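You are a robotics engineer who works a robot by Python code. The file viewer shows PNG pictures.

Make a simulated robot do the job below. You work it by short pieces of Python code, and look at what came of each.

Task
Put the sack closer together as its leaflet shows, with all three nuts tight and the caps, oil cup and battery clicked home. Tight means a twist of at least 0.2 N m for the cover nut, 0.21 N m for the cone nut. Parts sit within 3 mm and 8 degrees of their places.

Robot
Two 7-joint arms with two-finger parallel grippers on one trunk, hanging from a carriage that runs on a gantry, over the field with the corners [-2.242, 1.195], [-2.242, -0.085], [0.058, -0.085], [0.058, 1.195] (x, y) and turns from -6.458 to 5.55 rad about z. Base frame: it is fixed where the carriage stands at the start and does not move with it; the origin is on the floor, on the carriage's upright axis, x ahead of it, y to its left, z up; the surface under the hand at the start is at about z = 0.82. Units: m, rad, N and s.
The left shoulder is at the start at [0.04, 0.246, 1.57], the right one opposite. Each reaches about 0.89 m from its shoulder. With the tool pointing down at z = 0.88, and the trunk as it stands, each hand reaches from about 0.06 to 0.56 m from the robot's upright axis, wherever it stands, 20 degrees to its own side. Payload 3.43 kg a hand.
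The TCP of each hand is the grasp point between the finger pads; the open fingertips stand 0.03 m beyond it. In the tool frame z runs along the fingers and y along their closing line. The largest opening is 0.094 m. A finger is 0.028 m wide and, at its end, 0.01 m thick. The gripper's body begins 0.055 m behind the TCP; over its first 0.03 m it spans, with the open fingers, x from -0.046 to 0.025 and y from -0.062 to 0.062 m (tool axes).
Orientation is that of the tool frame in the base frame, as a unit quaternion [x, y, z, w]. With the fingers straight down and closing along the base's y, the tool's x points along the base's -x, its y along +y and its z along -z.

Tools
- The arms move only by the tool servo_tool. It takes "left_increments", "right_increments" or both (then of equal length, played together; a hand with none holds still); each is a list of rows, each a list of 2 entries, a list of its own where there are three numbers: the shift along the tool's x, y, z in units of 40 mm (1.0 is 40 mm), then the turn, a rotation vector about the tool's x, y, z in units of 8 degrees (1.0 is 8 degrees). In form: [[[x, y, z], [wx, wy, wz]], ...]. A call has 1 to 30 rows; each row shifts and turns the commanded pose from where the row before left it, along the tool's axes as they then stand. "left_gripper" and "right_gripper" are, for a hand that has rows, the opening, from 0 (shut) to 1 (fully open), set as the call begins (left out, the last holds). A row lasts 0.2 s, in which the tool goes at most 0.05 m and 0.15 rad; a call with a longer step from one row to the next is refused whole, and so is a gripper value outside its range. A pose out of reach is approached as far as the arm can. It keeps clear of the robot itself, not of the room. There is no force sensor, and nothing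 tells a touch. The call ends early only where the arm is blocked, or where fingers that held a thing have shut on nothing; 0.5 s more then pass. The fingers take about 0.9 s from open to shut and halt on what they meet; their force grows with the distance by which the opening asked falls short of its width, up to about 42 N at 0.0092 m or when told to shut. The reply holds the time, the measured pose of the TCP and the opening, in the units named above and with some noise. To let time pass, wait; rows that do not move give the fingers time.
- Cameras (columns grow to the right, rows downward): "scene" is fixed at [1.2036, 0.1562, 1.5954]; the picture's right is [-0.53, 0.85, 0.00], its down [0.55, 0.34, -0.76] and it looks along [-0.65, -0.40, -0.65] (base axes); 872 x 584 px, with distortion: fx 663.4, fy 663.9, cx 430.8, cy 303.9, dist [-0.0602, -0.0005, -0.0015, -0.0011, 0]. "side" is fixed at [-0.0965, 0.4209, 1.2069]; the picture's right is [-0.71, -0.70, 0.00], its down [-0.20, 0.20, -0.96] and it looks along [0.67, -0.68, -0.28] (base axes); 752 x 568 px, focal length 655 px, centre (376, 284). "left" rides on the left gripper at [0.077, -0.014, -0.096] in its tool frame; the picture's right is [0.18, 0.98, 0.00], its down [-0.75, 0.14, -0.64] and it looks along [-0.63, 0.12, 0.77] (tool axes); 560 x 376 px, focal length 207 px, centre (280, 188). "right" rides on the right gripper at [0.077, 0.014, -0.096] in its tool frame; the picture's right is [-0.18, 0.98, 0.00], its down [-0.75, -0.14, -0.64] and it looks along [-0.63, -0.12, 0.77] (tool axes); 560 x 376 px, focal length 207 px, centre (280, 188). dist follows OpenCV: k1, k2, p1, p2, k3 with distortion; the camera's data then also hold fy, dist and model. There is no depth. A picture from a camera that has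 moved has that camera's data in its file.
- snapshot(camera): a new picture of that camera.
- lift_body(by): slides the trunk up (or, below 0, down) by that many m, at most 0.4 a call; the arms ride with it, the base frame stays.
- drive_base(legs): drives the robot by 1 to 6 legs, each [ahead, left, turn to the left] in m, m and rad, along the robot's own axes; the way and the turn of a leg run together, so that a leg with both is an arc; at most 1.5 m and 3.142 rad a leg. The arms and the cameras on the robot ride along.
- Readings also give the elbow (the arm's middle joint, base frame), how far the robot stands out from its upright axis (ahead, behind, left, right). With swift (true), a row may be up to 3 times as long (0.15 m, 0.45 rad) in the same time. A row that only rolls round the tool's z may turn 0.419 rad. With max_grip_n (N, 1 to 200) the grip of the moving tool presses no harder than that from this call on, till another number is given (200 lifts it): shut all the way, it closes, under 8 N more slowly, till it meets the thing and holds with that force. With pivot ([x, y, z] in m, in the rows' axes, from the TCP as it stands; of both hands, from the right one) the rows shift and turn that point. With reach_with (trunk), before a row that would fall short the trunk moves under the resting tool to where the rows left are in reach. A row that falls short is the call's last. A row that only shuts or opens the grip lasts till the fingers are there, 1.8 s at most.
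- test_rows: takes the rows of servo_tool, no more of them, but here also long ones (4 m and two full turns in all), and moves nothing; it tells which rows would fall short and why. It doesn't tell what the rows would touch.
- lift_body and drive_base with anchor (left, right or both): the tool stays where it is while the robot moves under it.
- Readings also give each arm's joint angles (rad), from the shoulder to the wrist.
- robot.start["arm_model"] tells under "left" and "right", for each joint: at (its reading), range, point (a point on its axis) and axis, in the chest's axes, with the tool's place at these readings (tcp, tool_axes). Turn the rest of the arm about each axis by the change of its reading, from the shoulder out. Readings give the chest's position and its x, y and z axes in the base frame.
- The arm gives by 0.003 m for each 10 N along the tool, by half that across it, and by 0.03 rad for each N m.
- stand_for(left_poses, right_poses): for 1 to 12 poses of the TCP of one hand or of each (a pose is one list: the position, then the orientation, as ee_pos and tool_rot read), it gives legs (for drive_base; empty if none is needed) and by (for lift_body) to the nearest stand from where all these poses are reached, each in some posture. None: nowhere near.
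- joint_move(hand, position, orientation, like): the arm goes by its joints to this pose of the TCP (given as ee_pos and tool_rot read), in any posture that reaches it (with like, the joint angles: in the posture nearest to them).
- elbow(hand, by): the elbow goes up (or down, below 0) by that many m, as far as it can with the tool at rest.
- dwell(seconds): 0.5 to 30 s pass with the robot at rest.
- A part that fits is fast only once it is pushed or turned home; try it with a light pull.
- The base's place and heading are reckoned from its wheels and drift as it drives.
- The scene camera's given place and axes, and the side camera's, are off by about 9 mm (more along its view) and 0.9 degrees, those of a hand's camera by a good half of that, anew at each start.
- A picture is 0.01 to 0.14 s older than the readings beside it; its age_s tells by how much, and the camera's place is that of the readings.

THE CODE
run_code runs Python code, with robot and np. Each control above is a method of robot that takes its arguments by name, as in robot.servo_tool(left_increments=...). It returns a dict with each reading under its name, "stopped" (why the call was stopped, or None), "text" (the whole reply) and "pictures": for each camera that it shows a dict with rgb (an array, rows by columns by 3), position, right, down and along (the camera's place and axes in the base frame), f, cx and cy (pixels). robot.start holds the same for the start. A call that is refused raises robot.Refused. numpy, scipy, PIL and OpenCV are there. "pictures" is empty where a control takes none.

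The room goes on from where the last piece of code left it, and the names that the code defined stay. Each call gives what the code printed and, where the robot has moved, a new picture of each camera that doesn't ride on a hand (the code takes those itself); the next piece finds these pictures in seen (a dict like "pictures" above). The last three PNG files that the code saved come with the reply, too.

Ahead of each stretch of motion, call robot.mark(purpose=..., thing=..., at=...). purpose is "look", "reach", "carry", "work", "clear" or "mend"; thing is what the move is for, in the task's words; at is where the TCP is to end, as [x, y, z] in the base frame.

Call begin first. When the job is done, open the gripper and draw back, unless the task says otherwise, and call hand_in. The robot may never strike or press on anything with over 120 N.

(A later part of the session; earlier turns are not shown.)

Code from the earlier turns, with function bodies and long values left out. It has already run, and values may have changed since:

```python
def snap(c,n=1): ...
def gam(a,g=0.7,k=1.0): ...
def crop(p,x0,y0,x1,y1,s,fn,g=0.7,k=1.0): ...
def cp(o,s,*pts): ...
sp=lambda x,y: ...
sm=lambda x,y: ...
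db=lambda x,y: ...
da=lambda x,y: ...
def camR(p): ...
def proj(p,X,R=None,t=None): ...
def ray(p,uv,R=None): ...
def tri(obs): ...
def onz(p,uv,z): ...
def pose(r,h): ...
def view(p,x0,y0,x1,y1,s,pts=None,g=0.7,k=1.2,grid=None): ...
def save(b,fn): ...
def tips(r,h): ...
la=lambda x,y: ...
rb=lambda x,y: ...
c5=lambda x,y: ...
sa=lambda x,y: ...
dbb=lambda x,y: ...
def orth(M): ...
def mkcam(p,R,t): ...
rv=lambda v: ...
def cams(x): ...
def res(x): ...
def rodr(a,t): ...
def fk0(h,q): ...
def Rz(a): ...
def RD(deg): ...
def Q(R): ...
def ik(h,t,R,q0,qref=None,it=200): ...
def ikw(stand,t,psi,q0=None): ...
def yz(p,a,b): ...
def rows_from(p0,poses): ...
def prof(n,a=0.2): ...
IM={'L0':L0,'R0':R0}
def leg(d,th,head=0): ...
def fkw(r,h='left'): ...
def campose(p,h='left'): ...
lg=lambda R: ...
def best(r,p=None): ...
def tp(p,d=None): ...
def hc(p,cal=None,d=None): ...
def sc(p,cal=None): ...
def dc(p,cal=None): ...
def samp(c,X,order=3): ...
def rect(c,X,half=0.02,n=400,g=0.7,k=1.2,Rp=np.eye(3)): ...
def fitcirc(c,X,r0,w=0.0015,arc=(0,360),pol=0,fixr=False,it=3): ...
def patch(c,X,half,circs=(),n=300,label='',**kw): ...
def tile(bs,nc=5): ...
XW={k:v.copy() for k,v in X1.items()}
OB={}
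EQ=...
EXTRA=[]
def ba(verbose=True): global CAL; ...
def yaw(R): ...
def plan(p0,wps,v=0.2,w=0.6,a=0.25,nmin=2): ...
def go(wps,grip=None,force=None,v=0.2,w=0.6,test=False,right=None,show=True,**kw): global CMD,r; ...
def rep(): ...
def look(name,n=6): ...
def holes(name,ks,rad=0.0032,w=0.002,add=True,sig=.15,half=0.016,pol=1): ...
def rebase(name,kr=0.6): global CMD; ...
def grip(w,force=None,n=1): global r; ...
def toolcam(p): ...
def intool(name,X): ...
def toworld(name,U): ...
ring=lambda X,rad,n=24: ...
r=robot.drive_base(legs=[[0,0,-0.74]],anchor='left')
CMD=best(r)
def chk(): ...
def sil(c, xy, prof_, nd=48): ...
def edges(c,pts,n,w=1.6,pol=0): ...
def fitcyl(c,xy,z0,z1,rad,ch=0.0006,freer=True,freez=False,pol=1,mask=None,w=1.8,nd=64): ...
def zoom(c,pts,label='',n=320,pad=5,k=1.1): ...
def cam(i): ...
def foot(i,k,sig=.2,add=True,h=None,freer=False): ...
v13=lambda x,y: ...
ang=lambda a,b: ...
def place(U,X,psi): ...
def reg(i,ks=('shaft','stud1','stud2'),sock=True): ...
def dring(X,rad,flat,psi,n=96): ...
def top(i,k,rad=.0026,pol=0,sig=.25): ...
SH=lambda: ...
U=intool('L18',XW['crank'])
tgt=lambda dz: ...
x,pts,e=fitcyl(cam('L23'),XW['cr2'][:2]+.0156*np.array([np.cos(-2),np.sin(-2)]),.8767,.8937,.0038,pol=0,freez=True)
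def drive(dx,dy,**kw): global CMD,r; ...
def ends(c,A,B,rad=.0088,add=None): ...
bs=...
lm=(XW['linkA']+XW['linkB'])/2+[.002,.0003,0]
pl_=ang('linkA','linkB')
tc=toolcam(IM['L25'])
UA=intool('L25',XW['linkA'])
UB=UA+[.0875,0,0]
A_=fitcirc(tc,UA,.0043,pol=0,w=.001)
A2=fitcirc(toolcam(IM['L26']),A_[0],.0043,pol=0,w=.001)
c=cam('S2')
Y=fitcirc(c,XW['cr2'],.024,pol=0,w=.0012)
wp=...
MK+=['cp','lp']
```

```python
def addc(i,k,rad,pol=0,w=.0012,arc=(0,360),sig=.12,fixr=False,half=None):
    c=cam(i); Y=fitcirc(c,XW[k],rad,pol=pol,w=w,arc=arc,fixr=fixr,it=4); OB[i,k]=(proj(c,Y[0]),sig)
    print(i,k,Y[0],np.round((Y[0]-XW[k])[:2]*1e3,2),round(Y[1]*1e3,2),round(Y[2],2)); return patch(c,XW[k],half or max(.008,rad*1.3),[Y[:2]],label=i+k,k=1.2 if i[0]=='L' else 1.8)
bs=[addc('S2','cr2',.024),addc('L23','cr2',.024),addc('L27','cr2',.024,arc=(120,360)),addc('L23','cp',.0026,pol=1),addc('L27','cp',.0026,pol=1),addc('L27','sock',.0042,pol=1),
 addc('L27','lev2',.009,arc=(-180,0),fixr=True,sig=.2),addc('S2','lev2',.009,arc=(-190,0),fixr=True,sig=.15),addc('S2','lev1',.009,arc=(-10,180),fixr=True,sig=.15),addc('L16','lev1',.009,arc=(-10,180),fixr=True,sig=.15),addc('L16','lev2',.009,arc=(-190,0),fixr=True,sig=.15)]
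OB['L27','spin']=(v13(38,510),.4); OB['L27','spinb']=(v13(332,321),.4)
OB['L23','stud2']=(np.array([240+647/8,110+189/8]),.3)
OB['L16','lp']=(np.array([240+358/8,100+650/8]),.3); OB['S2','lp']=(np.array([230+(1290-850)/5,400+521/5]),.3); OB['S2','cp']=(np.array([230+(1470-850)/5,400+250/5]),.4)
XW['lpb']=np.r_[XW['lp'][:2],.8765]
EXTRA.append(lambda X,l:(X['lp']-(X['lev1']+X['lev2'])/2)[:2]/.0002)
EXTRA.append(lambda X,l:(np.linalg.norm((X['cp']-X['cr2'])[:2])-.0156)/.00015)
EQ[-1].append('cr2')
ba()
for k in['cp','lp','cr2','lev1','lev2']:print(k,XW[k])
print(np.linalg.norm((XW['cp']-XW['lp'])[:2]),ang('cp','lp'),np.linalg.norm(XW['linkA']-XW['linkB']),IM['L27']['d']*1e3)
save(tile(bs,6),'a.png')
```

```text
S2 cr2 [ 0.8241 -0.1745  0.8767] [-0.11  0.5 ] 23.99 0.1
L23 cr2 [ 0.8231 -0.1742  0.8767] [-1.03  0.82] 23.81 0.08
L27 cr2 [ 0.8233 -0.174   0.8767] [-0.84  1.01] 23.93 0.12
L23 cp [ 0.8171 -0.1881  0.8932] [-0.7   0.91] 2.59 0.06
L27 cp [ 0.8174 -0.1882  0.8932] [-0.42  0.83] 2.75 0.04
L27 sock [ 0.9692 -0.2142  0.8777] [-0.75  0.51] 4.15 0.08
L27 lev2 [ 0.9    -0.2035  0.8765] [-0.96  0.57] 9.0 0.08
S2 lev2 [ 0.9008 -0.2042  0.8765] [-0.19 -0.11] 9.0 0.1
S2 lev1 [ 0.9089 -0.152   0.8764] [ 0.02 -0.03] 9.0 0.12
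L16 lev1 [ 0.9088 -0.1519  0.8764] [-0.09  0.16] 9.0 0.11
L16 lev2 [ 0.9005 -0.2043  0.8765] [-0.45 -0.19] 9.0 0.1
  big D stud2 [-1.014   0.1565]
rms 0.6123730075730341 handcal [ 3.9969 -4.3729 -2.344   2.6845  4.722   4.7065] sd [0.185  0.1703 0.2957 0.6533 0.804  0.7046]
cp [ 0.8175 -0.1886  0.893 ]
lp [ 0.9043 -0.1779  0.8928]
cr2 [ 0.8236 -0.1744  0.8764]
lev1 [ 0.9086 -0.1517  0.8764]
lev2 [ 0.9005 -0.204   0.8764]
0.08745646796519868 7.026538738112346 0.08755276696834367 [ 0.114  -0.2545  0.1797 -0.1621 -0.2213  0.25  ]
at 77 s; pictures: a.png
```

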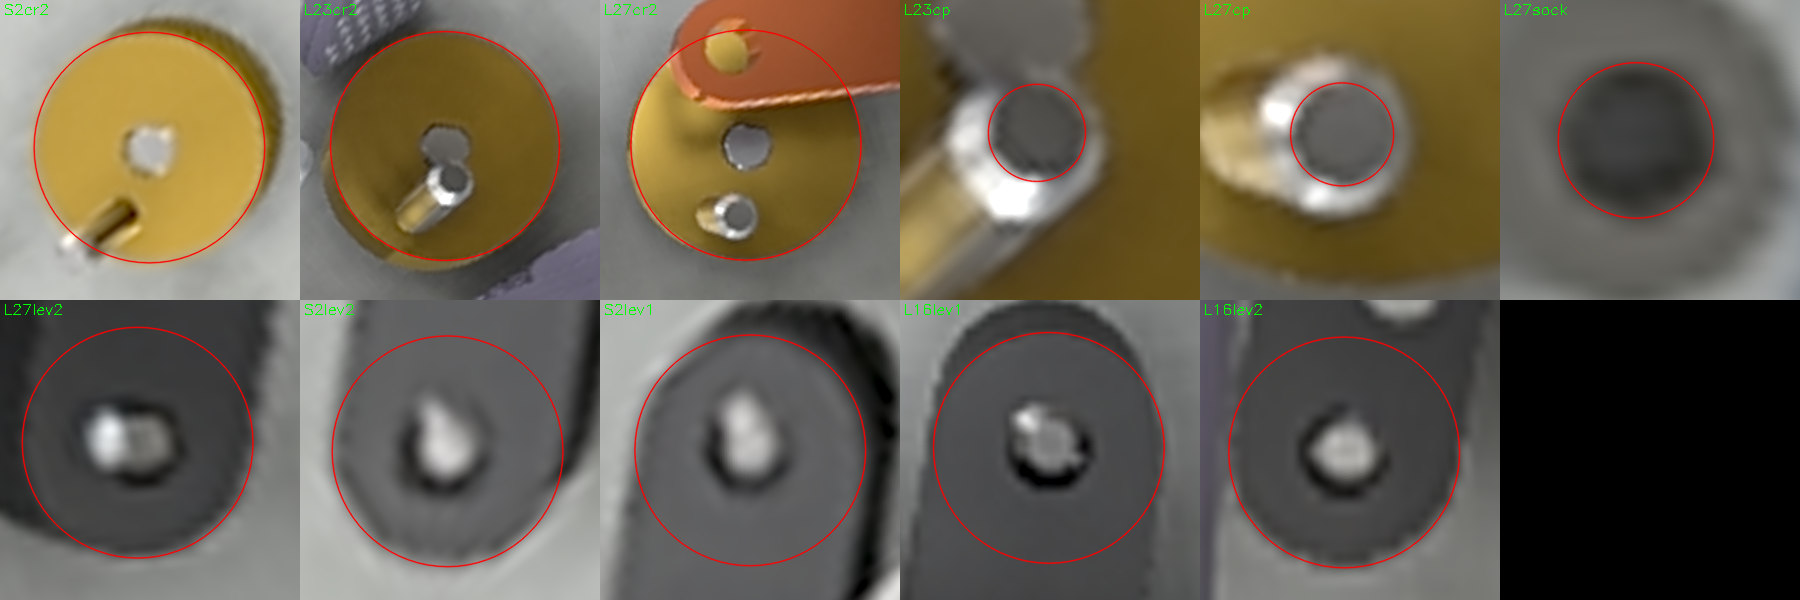

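```python
rebase('L27'); PL=ang('cp','lp')
A_=fitcirc(toolcam(IM['L25']),A_[0],.0043,pol=0,w=.001); Um=A_[0]+[.04377,0,0]
tgt=lambda dz:place(Um,np.r_[((XW['cp']+XW['lp'])/2)[:2],0.8835+dz],PL)
go([(tgt(0.025)[0]+[0,.004,0],RD(PL)),tgt(0.0195)],v=0.05); chk()
look('L28'); S1=snap('scene',6)
bs=[addc('L28','sock',.0042,pol=1),addc('L28','cr2',.024,arc=(20,180),fixr=True,sig=.15)]
ba(False)
hA=toworld('L28',A_[0]);hB=toworld('L28',A_[0]+[.08755,0,0]); print((hA-XW['cp'])*1e3,(hB-XW['lp'])*1e3)
Y=fitcirc(sc(S1),hB,.009,pol=0,w=.001,arc=(-100,60),fixr=True);Y2=fitcirc(sc(S1),hB,.0033,pol=1,w=.001); print('scene',(Y[0]-XW['lp'])*1e3,(Y2[0]-XW['lp'])*1e3); bs.append(patch(sc(S1),hB,.015,[Y[:2],Y2[:2]],k=1.8))
bs.append(patch(cam('L28'),XW['cp'],.01,[(XW['cp'],.0027)]))
save(tile(bs,4),'b.png')
save(view(IM['L28'],40,20,520,270,3.5,proj(hc(IM['L28']),np.array([XW[k] for k in MK])),k=1.0),'a.png')
```

```text
t 78.0 pos [ 0.8641 -0.1827  0.9247] err mm [ 0.2  0.2 -0.9] mrad [0.4 1.8 4.2] yaw 7.3 w 0.0175 q [0.276, 0.534, 1.016, 1.026, 0.466, -1.628, -0.052] cz 1.3909 
L28 pose [ 0.8637 -0.1826  0.9245] err mm [-0.09  0.3  -1.11] mrad [0.7 2.5 4. ]
L28 sock [ 0.9688 -0.2145  0.8776] [-0.97  0.05] 4.02 0.11
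L28 cr2 [ 0.8232 -0.1745  0.8764] [-0.41 -0.04] 24.0 0.05
[0.124  0.0944 9.3665] [0.1849 0.4532 9.3953]
scene [1.0441 0.7447 9.3953] [0.7843 0.8517 9.3953]
at 78 s; pictures: scene, side, b.png, a.png
```

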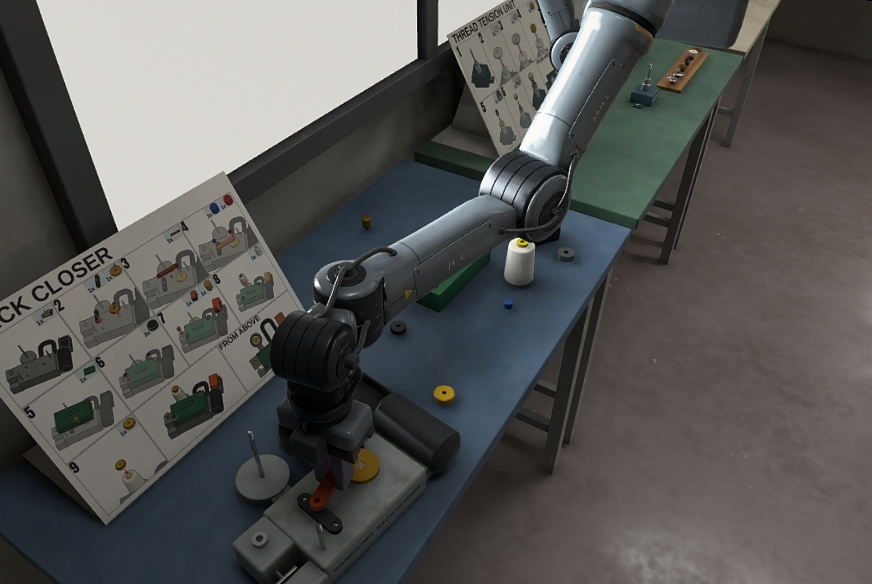

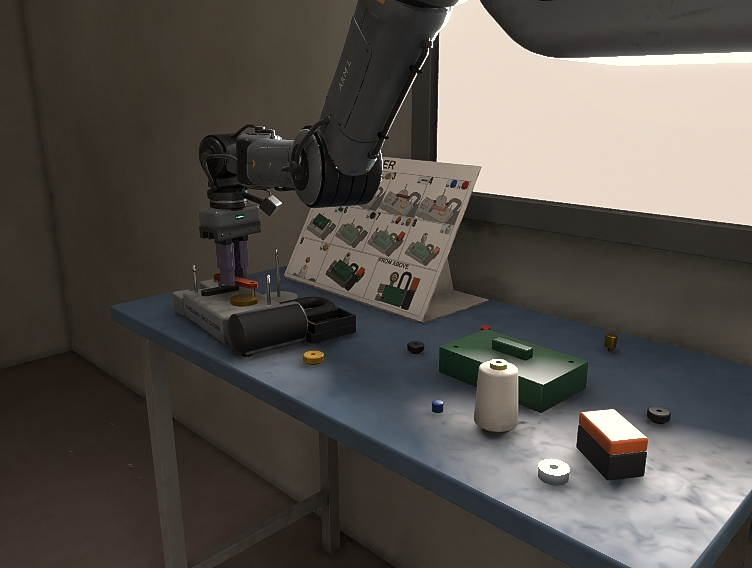

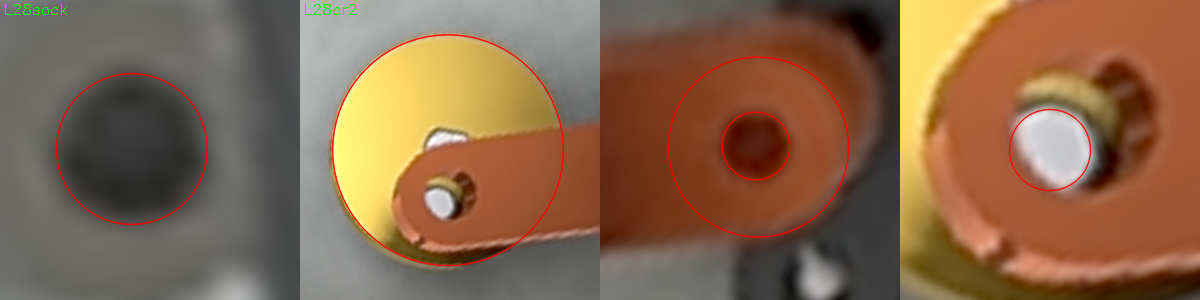

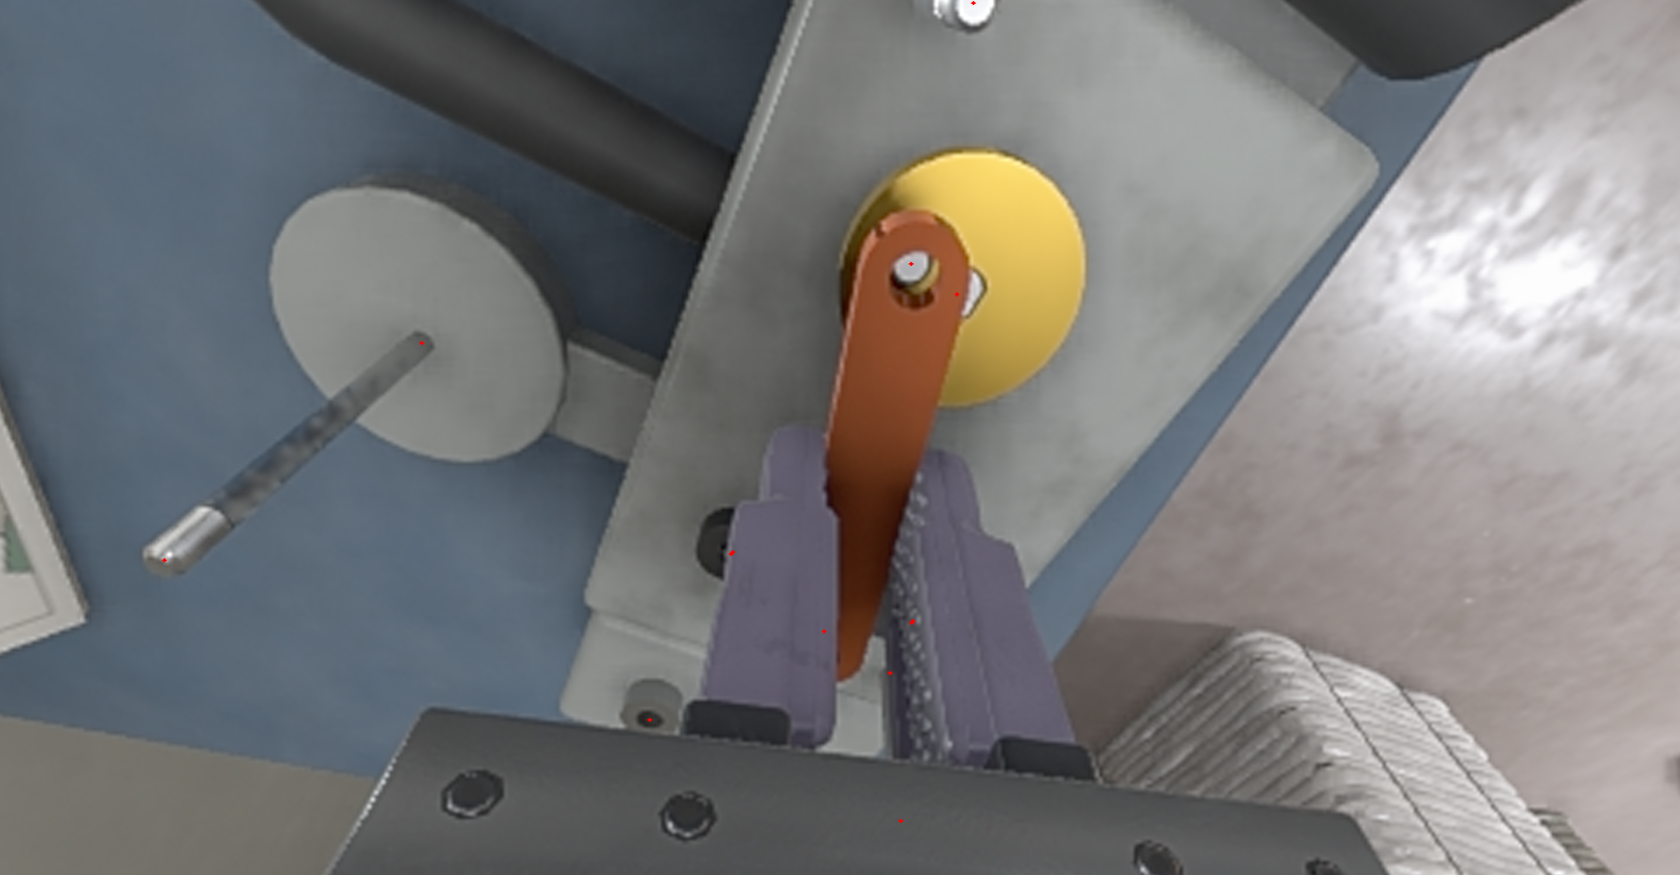

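```python
rebase('L28',0.8); p=CMD[0]+[-0.00022,-0.0003,0]
go([(p+[0,0,-0.0012],RD(PL)),(p+[0,0,-0.0075],RD(PL))],v=0.012); chk()
look('L29'); S1=snap('scene',4); D1=snap('side',4)
print(fitcirc(toolcam(IM['L29']),A_[0],.009,pol=0,w=.001,arc=(80,280)))
save(np.hstack([view(IM['L29'],250,70,350,220,5,k=1.2),view(S1,295,465,345,540,10,k=1.8),view(D1,195,250,270,325,10,k=1.8)]),'a.png')
```

```text
t 79.4 pos [ 0.8639 -0.1825  0.9185] err mm [0.1 0.4 1.2] mrad [-0.6  1.   3.2] yaw 7.2 w 0.0175 q [0.281, 0.531, 1.021, 1.009, 0.463, -1.607, -0.052] cz 1.3909 
L29 pose [ 0.8639 -0.1828  0.9184] err mm [0.07 0.2  1.01] mrad [-0.3  0.7  3.6]
(array([-0.0465, -0.0003, -0.0226]), np.float64(0.009409284631838391), 0.18149940243428198)
at 79 s; pictures: scene, side, a.png
```

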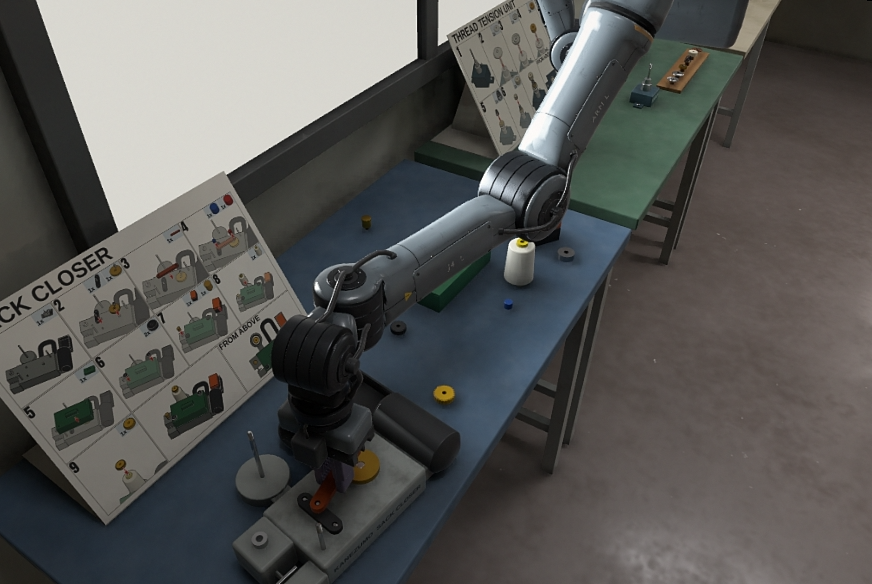

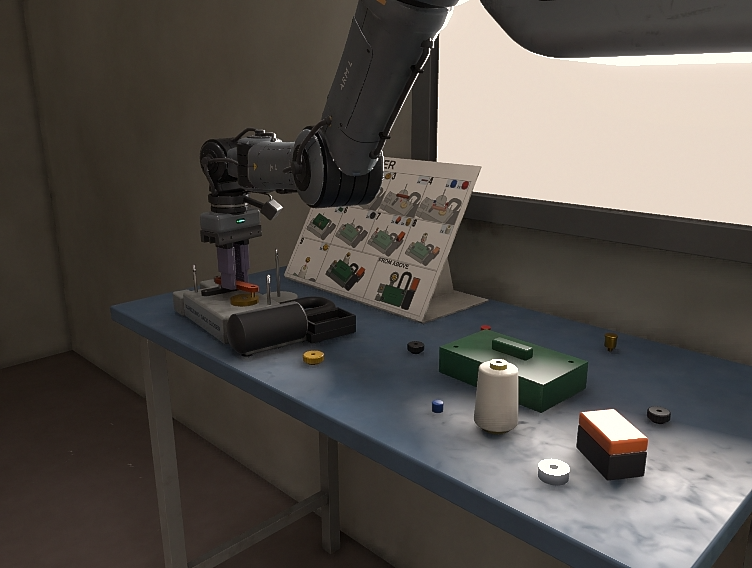

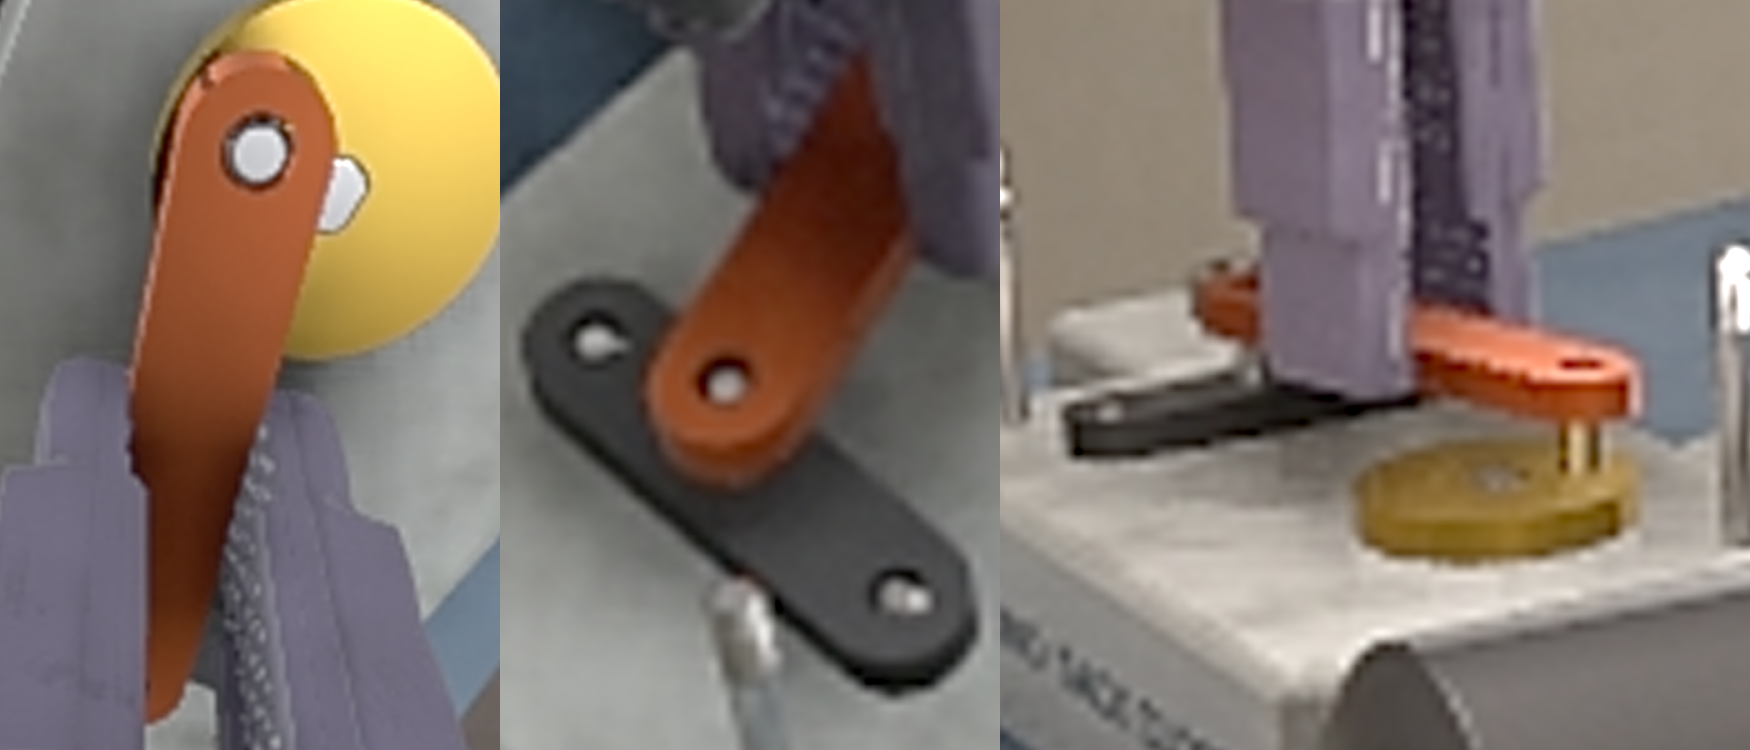

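```python
go([(np.r_[CMD[0][:2],0.9052],CMD[1])],v=0.025); chk()
robot.mark(purpose='clear',thing='red link',at=[0.85,-0.17,0.945])
grip(0.036)
look('L30')
save(view(IM['L30'],220,60,380,230,5,k=1.2),'a.png')
bl=XW['blue']; print(bl,XW['red'])
up=[(CMD[0]+[0,0.001,0.022],CMD[1]),([0.835,-0.158,0.94],RD(18)),([0.76,-0.148,0.945],RD(34)),([0.66,-0.155,0.935],RD(40))]
for ps_ in(40,25,10):
    go(up+[([0.5,-0.17,0.89],RD(ps_)),([bl[0],bl[1],0.88],RD(ps_)),([bl[0],bl[1],0.849],RD(ps_))],test=True)
```

```text
t 80.3 pos [ 0.8645 -0.1835  0.9083] err mm [ 0.8 -0.5  3.1] mrad [-0.6  1.9  4. ] yaw 7.3 w 0.0175 q [0.293, 0.532, 1.031, 0.97, 0.452, -1.573, -0.051] cz 1.391 
t 81.3 pos [ 0.8637 -0.1842  0.9057] err mm [-0.1 -1.2  0.5] mrad [-7.7 -1.4 -4.8] yaw 6.7 w 0.0355 q [0.295, 0.525, 1.042, 0.974, 0.445, -1.564, -0.061] cz 1.3908 
L30 pose [ 0.8635 -0.1841  0.9056] err mm [-0.24 -1.1   0.37] mrad [-7.2 -1.7 -4.4]
[ 0.3934 -0.1749  0.8304] [ 0.5154 -0.4469  0.8299]
17 every row is in reach
17 every row is in reach
17 every row is in reach
at 81 s; pictures: scene, side, a.png
```

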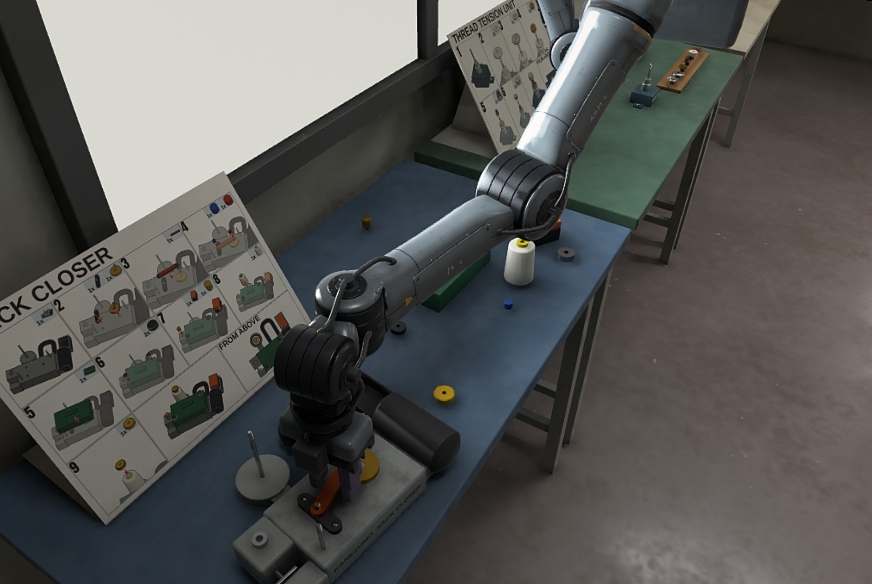

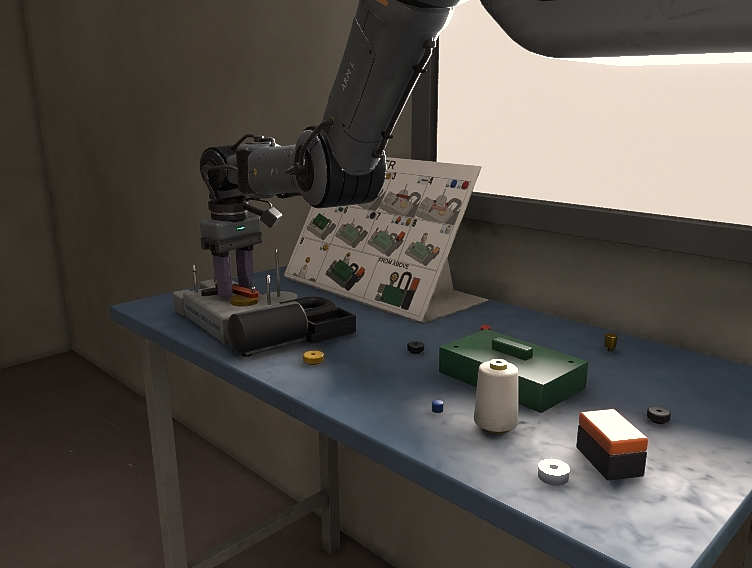

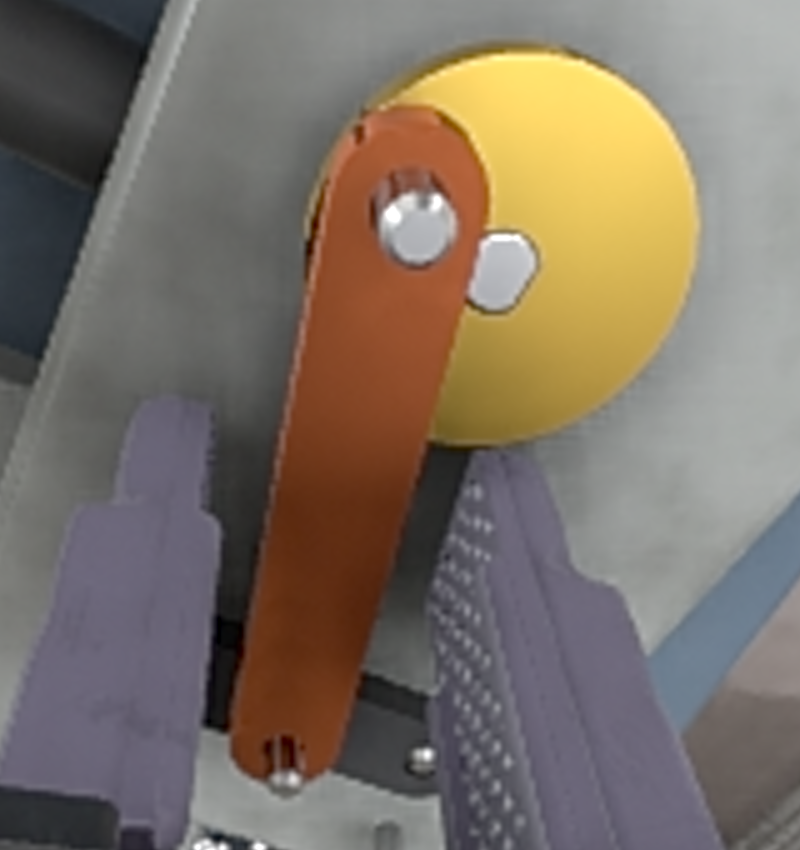

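```python
robot.mark(purpose='reach',thing='blue cap (step 4)',at=[float(bl[0]),float(bl[1]),0.849])
go(up+[([0.5,-0.17,0.895],RD(35)),([bl[0],bl[1],0.878],RD(35))]); chk()
look('L31'); print(r['left_elbow']); S1=snap('scene',8); IM['S3']=S1
XW['lkA']=np.r_[XW['cp'][:2],.8838];XW['lkB']=np.r_[XW['lp'][:2],.8838]
bs=[addc('S3','lkA',.009,arc=(90,200),fixr=True,w=.001,sig=.25),addc('S3','lkB',.009,arc=(-90,90),fixr=True,w=.001,sig=.25),addc('L30','lkA',.009,arc=(80,280),fixr=True,w=.0008,sig=.25),addc('L30','cp',.0027,pol=-1,w=.0008,sig=.2),addc('L30','cr2',.024,arc=(20,180),fixr=True,sig=.15),addc('L31','blue',.0073,w=.0012)]
print(tri([(cam(i),OB[i,'lkA'][0]) for i in('S3','L30')]))
del OB['S3','lkB']
save(tile(bs,6),'b.png')
save(view(IM['L31'],0,0,560,280,3,k=1.0),'a.png')
```

```text
t 85.0 pos [ 0.3941 -0.174   0.8757] err mm [ 0.7  0.9 -2.3] mrad [-0.3 -8.5 -1.6] yaw 34.9 w 0.0355 q [-0.691, -0.108, 0.058, 2.236, 0.988, -1.506, 0.894] cz 1.3911 
L31 pose [ 0.3938 -0.1737  0.8753] err mm [ 0.44  1.15 -2.66] mrad [-0.8 -7.1 -1.4]
[0.2361, 0.1188, 1.1123]
S3 lkA [ 0.8178 -0.1898  0.8838] [ 0.27 -1.17] 9.0 0.11
S3 lkB [ 0.9045 -0.179   0.8838] [ 0.18 -1.16] 9.0 0.12
L30 lkA [ 0.8175 -0.1894  0.8838] [-0.03 -0.81] 9.0 0.11
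L30 cp [ 0.8166 -0.1892  0.893 ] [-0.86 -0.63] 3.47 0.11
L30 cr2 [ 0.8234 -0.1748  0.8763] [-0.18 -0.42] 24.0 0.05
L31 blue [ 0.3933 -0.1754  0.8304] [-0.09 -0.48] 7.28 0.12
[ 0.8176 -0.1896  0.8838]
at 85 s; pictures: scene, side, b.png, a.png
```

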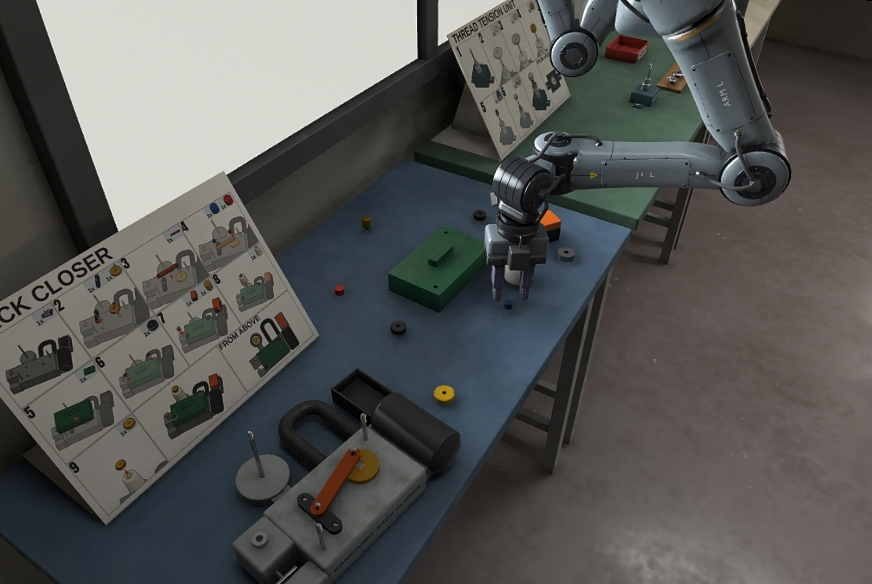

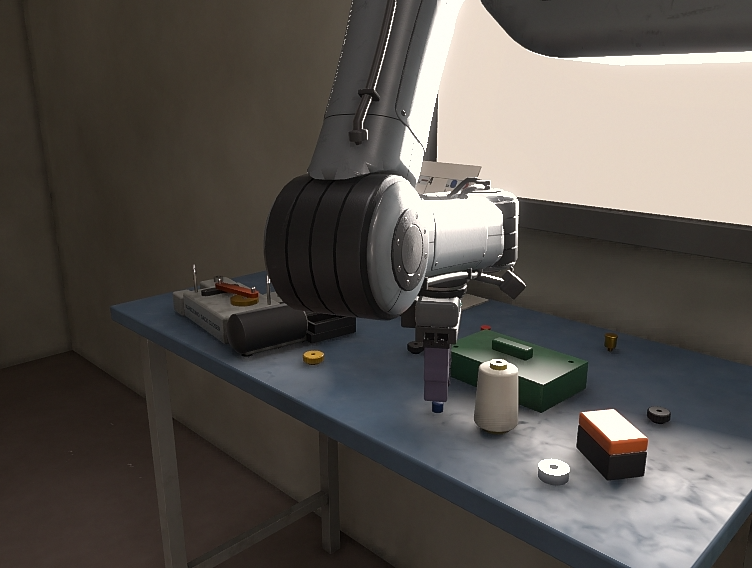

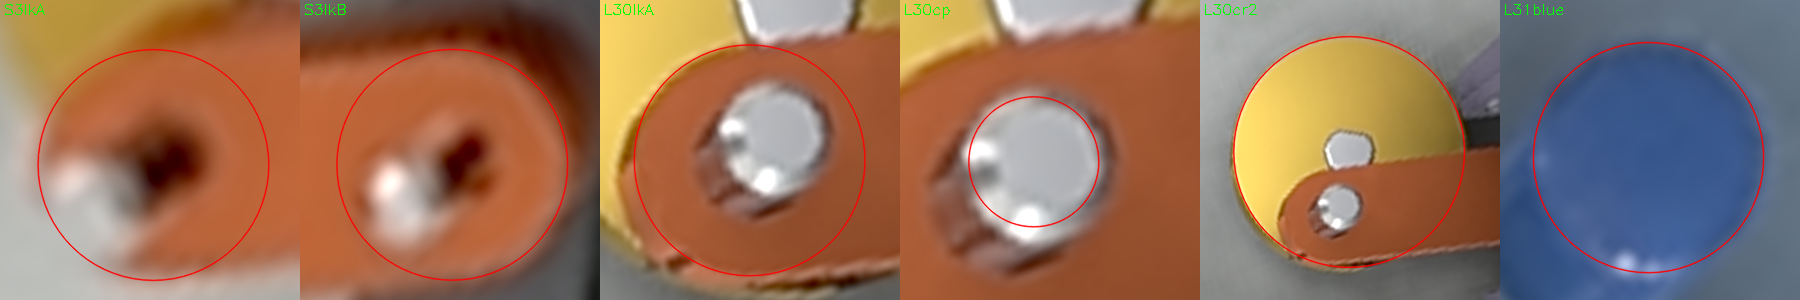

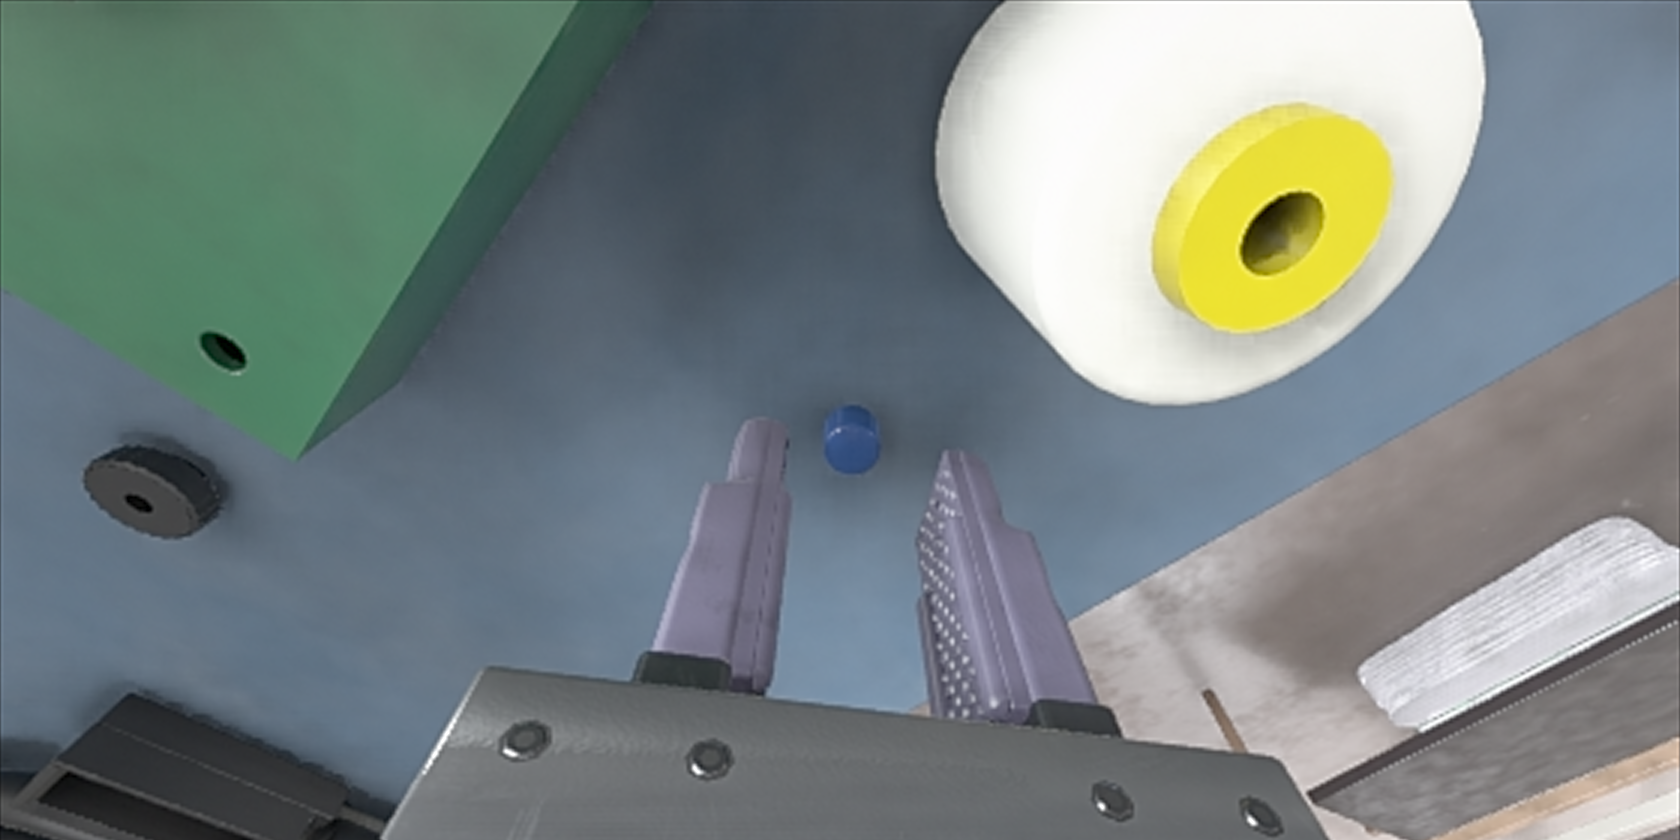

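```python
XW['cp2']=XW['cp'].copy(); OB['L30','cp2']=OB.pop(('L30','cp')); OB['L30','cr2']=(OB['L30','cr2'][0],.3)
EQ.append(['cp','cp2'])
print(fitcirc(cam('S3'),XW['sock'],.0042,pol=1),fitcirc(cam('S'),XW['sock'],.0042,pol=1))
print(ends(cam('S3'),XW['lev1'],XW['lev2']),ends(cam('S2'),XW['lev1'],XW['lev2']))
addc('L31','cone',.0038,pol=1,sig=.25);addc('L31','covh_near',.0036,pol=1,sig=.2);addc('L31','nutA',.0031,pol=1,w=.002,sig=.2)
ba(); rebase('L31'); bl=XW['blue']
go([([bl[0],bl[1],0.865],RD(35)),([bl[0],bl[1],0.8507],RD(35))],v=0.04); chk()
grip(0,12)
look('L32'); addc('L32','covh_near',.0036,pol=1,sig=.2);addc('L32','nutA',.0031,pol=1,w=.002,sig=.2); ba(False); print(tp(IM['L32'])[0])
tc=toolcam(IM['L32']); U=intool('L32',XW['blue']); A_=fitcirc(tc,U,.0073,w=.0012); print(U,A_)
x,pts,e=fitcyl(tc,A_[0][:2],U[2]-.011,U[2],.0074,pol=0,freer=False,mask=lambda p,n:np.abs(n[:,1])>.5); print(x,e)
save(tile([patch(tc,U,.015,[A_[:2]],n=600,k=1.8),zoom(tc,pts[::2],n=600,pad=12,k=1.8)],2),'a.png')
```

```text
(array([ 0.9697, -0.2145,  0.8776]), np.float64(0.004213212512956276), 0.0856049136315633) (array([ 0.9697, -0.2146,  0.8776]), np.float64(0.004212821262980757), 0.08108856567029799)
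((array([ 0.9088, -0.1521,  0.8764]), np.float64(0.009142345849013906), 0.11023386675319014), (array([ 0.9008, -0.204 ,  0.8764]), np.float64(0.009124816803262735), 0.10345393215961263)) ((array([ 0.9086, -0.1517,  0.8764]), np.float64(0.00886926030811456), 0.08576779879075236), (array([ 0.9006, -0.2038,  0.8764]), np.float64(0.009189891590194869), 0.10528956031267356))
L31 cone [ 0.3166 -0.193   0.9038] [ 0.65 -0.74] 3.84 0.03
L31 covh_near [ 0.4528 -0.2859  0.8584] [-0.43  0.36] 3.71 0.05
L31 nutA [ 0.5445 -0.3026  0.8328] [-0.73  0.33] 3.11 0.06
  big D stud2 [-1.0073  0.1543]
rms 0.604603559645996 handcal [ 3.9757 -4.3845 -2.3753  2.6743  4.736   4.7447] sd [0.1716 0.1601 0.2904 0.6323 0.7837 0.6547]
Traceback (most recent call last):
  File "code55", line 8, in <module>
    go([([bl[0],bl[1],0.865],RD(35)),([bl[0],bl[1],0.8507],RD(35))],v=0.04); chk()
    ~~^^^^^^^^^^^^^^^^^^^^^^^^^^^^^^^^^^^^^^^^^^^^^^^^^^^^^^^^^^^^^^^^^^^^^
  File "code18", line 72, in go
    if 'every row' not in tt and 'reach_with' not in kw: raise ValueError(tt)
                                                         ^^^^^^^^^^^^^^^^^^^^
ValueError: left hand would fall short: row 3, 4 (row 3: the arm would meet the robot's body; short by 0.006 m and 0.0 rad; another posture of the arm reaches the last pose; with reach_with the robot looks for a place from which the rows are in reach)
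at 85 s; pictures: scene, side
```

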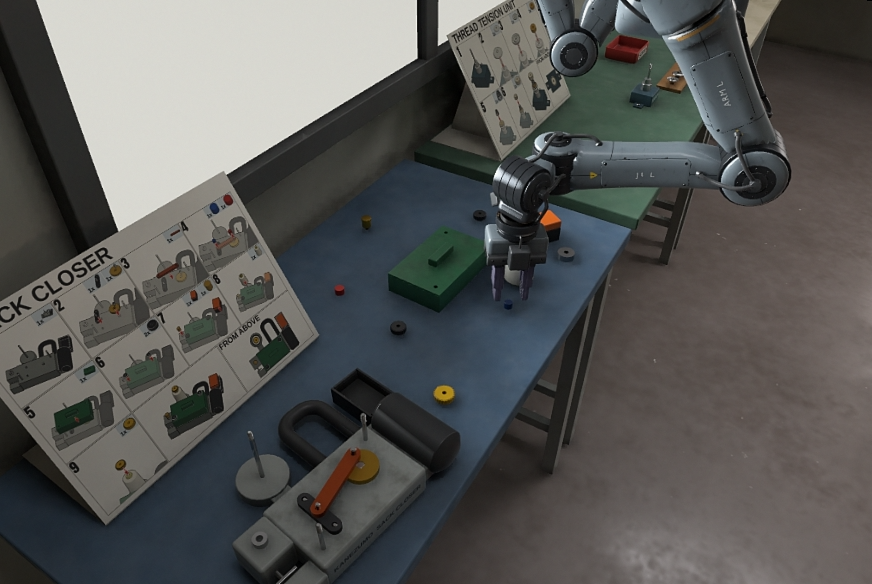

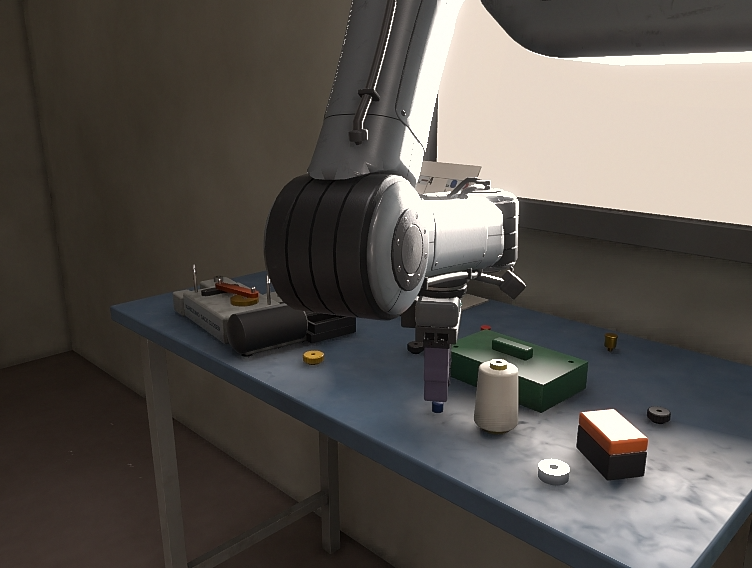

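```python
for v_ in(0.02,0.06,0.12,0.2):
    for ps_ in(35,20):
        go([([bl[0],bl[1],0.8507],RD(ps_))],v=v_,test=True)
print(CMD[0],bl)
```

```text
8 left hand would fall short: row 6, 7 (row 6: the arm would meet the robot's body; short by 0.004 m and 0.0 rad; another posture of the arm reaches the last pose; with reach_with the robot looks for a place from which the rows are in reach)
8 left hand would fall short: row 6, 7 (row 6: the arm would meet the robot's body; short by 0.004 m and 0.035 rad; another posture of the arm reaches the last pose; with reach_with the robot looks for a place from which the rows are in reach)
4 left hand would fall short: row 2, 3, 4 (row 2: the arm would meet the robot's body; short by 0.003 m and 0.0 rad; another posture of the arm reaches the last pose; with reach_with the robot looks for a place from which the rows are in reach)
4 left hand would fall short: row 3, 4 (row 3: the arm would meet the robot's body; short by 0.005 m and 0.052 rad; another posture of the arm reaches the last pose; with reach_with the robot looks for a place from which the rows are in reach)
3 left hand would fall short: row 2 (row 2: the arm would meet the robot's body; short by 0.01 m and 0.0 rad; another posture of the arm reaches the last pose; with reach_with the robot looks for a place from which the rows are in reach)
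4 left hand would fall short: row 3, 4 (row 3: the arm would meet the robot's body; short by 0.005 m and 0.052 rad; another posture of the arm reaches the last pose; with reach_with the robot looks for a place from which the rows are in reach)
3 left hand would fall short: row 2 (row 2: the arm would meet the robot's body; short by 0.01 m and 0.0 rad; another posture of the arm reaches the last pose; with reach_with the robot looks for a place from which the rows are in reach)
4 left hand would fall short: row 3, 4 (row 3: the arm would meet the robot's body; short by 0.005 m and 0.052 rad; another posture of the arm reaches the last pose; with reach_with the robot looks for a place from which the rows are in reach)
[ 0.3937 -0.1738  0.8759] [ 0.3935 -0.175   0.8302]
at 85 s; pictures: scene, side
```

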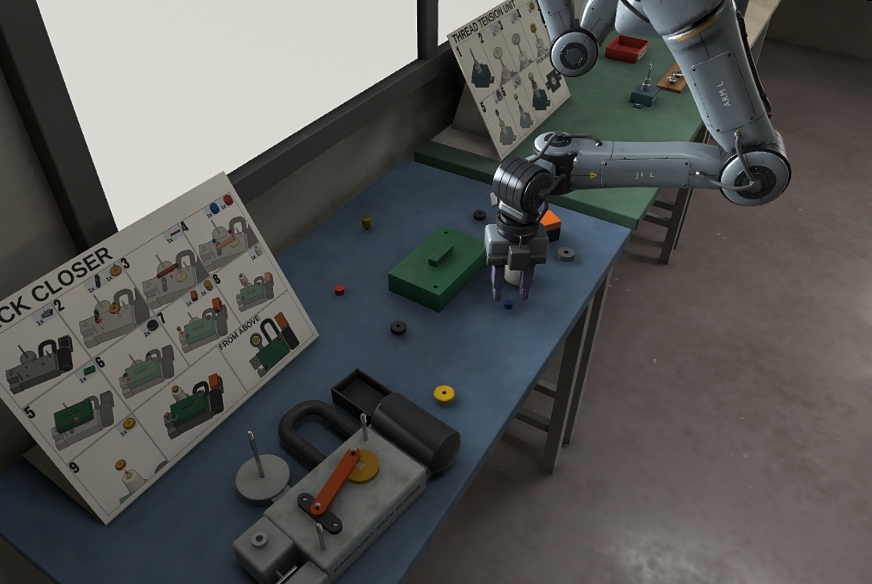

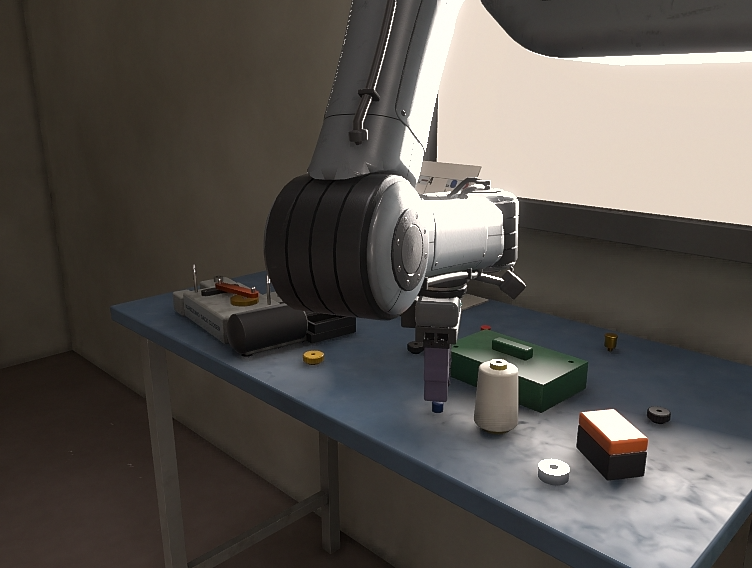

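```python
def lift(by,**kw):
    global r,CMD
    r=robot.lift_body(by=by,**kw); CMD=best(r); rep(); print(r.get('cut short',''))
lift(-0.0248)
grip(0,12)
look('L32'); addc('L32','covh_near',.0036,pol=1,sig=.2);addc('L32','nutA',.0031,pol=1,w=.002,sig=.2); ba(False); print(tp(IM['L32'])[0])
tc=toolcam(IM['L32']); U=intool('L32',XW['blue']); A_=fitcirc(tc,U,.0073,w=.0012); print(U,A_)
x,pts,e=fitcyl(tc,A_[0][:2],U[2]-.011,U[2],.0074,pol=0,freer=False,mask=lambda p,n:np.abs(n[:,1])>.5); print(x,e)
save(tile([patch(tc,U,.015,[A_[:2]],n=600,k=1.8),zoom(tc,pts[::2],n=600,pad=12,k=1.8)],2),'a.png')
```

```text
t 85.9 pos [ 0.3943 -0.1744  0.8522] err mm [0. 0. 0.] mrad [0. 0. 0.] yaw 34.9 w 0.0355 q [-0.686, -0.105, 0.054, 2.234, 1.014, -1.511, 0.873] cz 1.3667 

t 88.0 pos [ 0.3941 -0.1747  0.8519] err mm [-0.2 -0.2 -0.3] mrad [-0.2  0.8 -1.9] yaw 34.8 w 0.0142 q [-0.684, -0.11, 0.058, 2.231, 1.012, -1.508, 0.867] cz 1.3668 
L32 pose [ 0.3944 -0.1743  0.8513] err mm [ 0.07  0.18 -0.83] mrad [-0.6  0.9 -1.8]
L32 covh_near [ 0.4536 -0.2863  0.8584] [ 0.39 -0.12] 3.81 0.08
L32 nutA [ 0.5456 -0.3031  0.8328] [ 0.3  -0.17] 3.13 0.08
[ 0.3943 -0.1742  0.8512]
[-0.0012 -0.0001 -0.021 ] (array([-0.0012,  0.0012, -0.021 ]), np.float64(0.006970336847759232), 0.2915506443803926)
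[-0.0011  0.0005  0.0074 -0.021 ] 0.23010409385049813
at 88 s; pictures: scene, side, a.png
```

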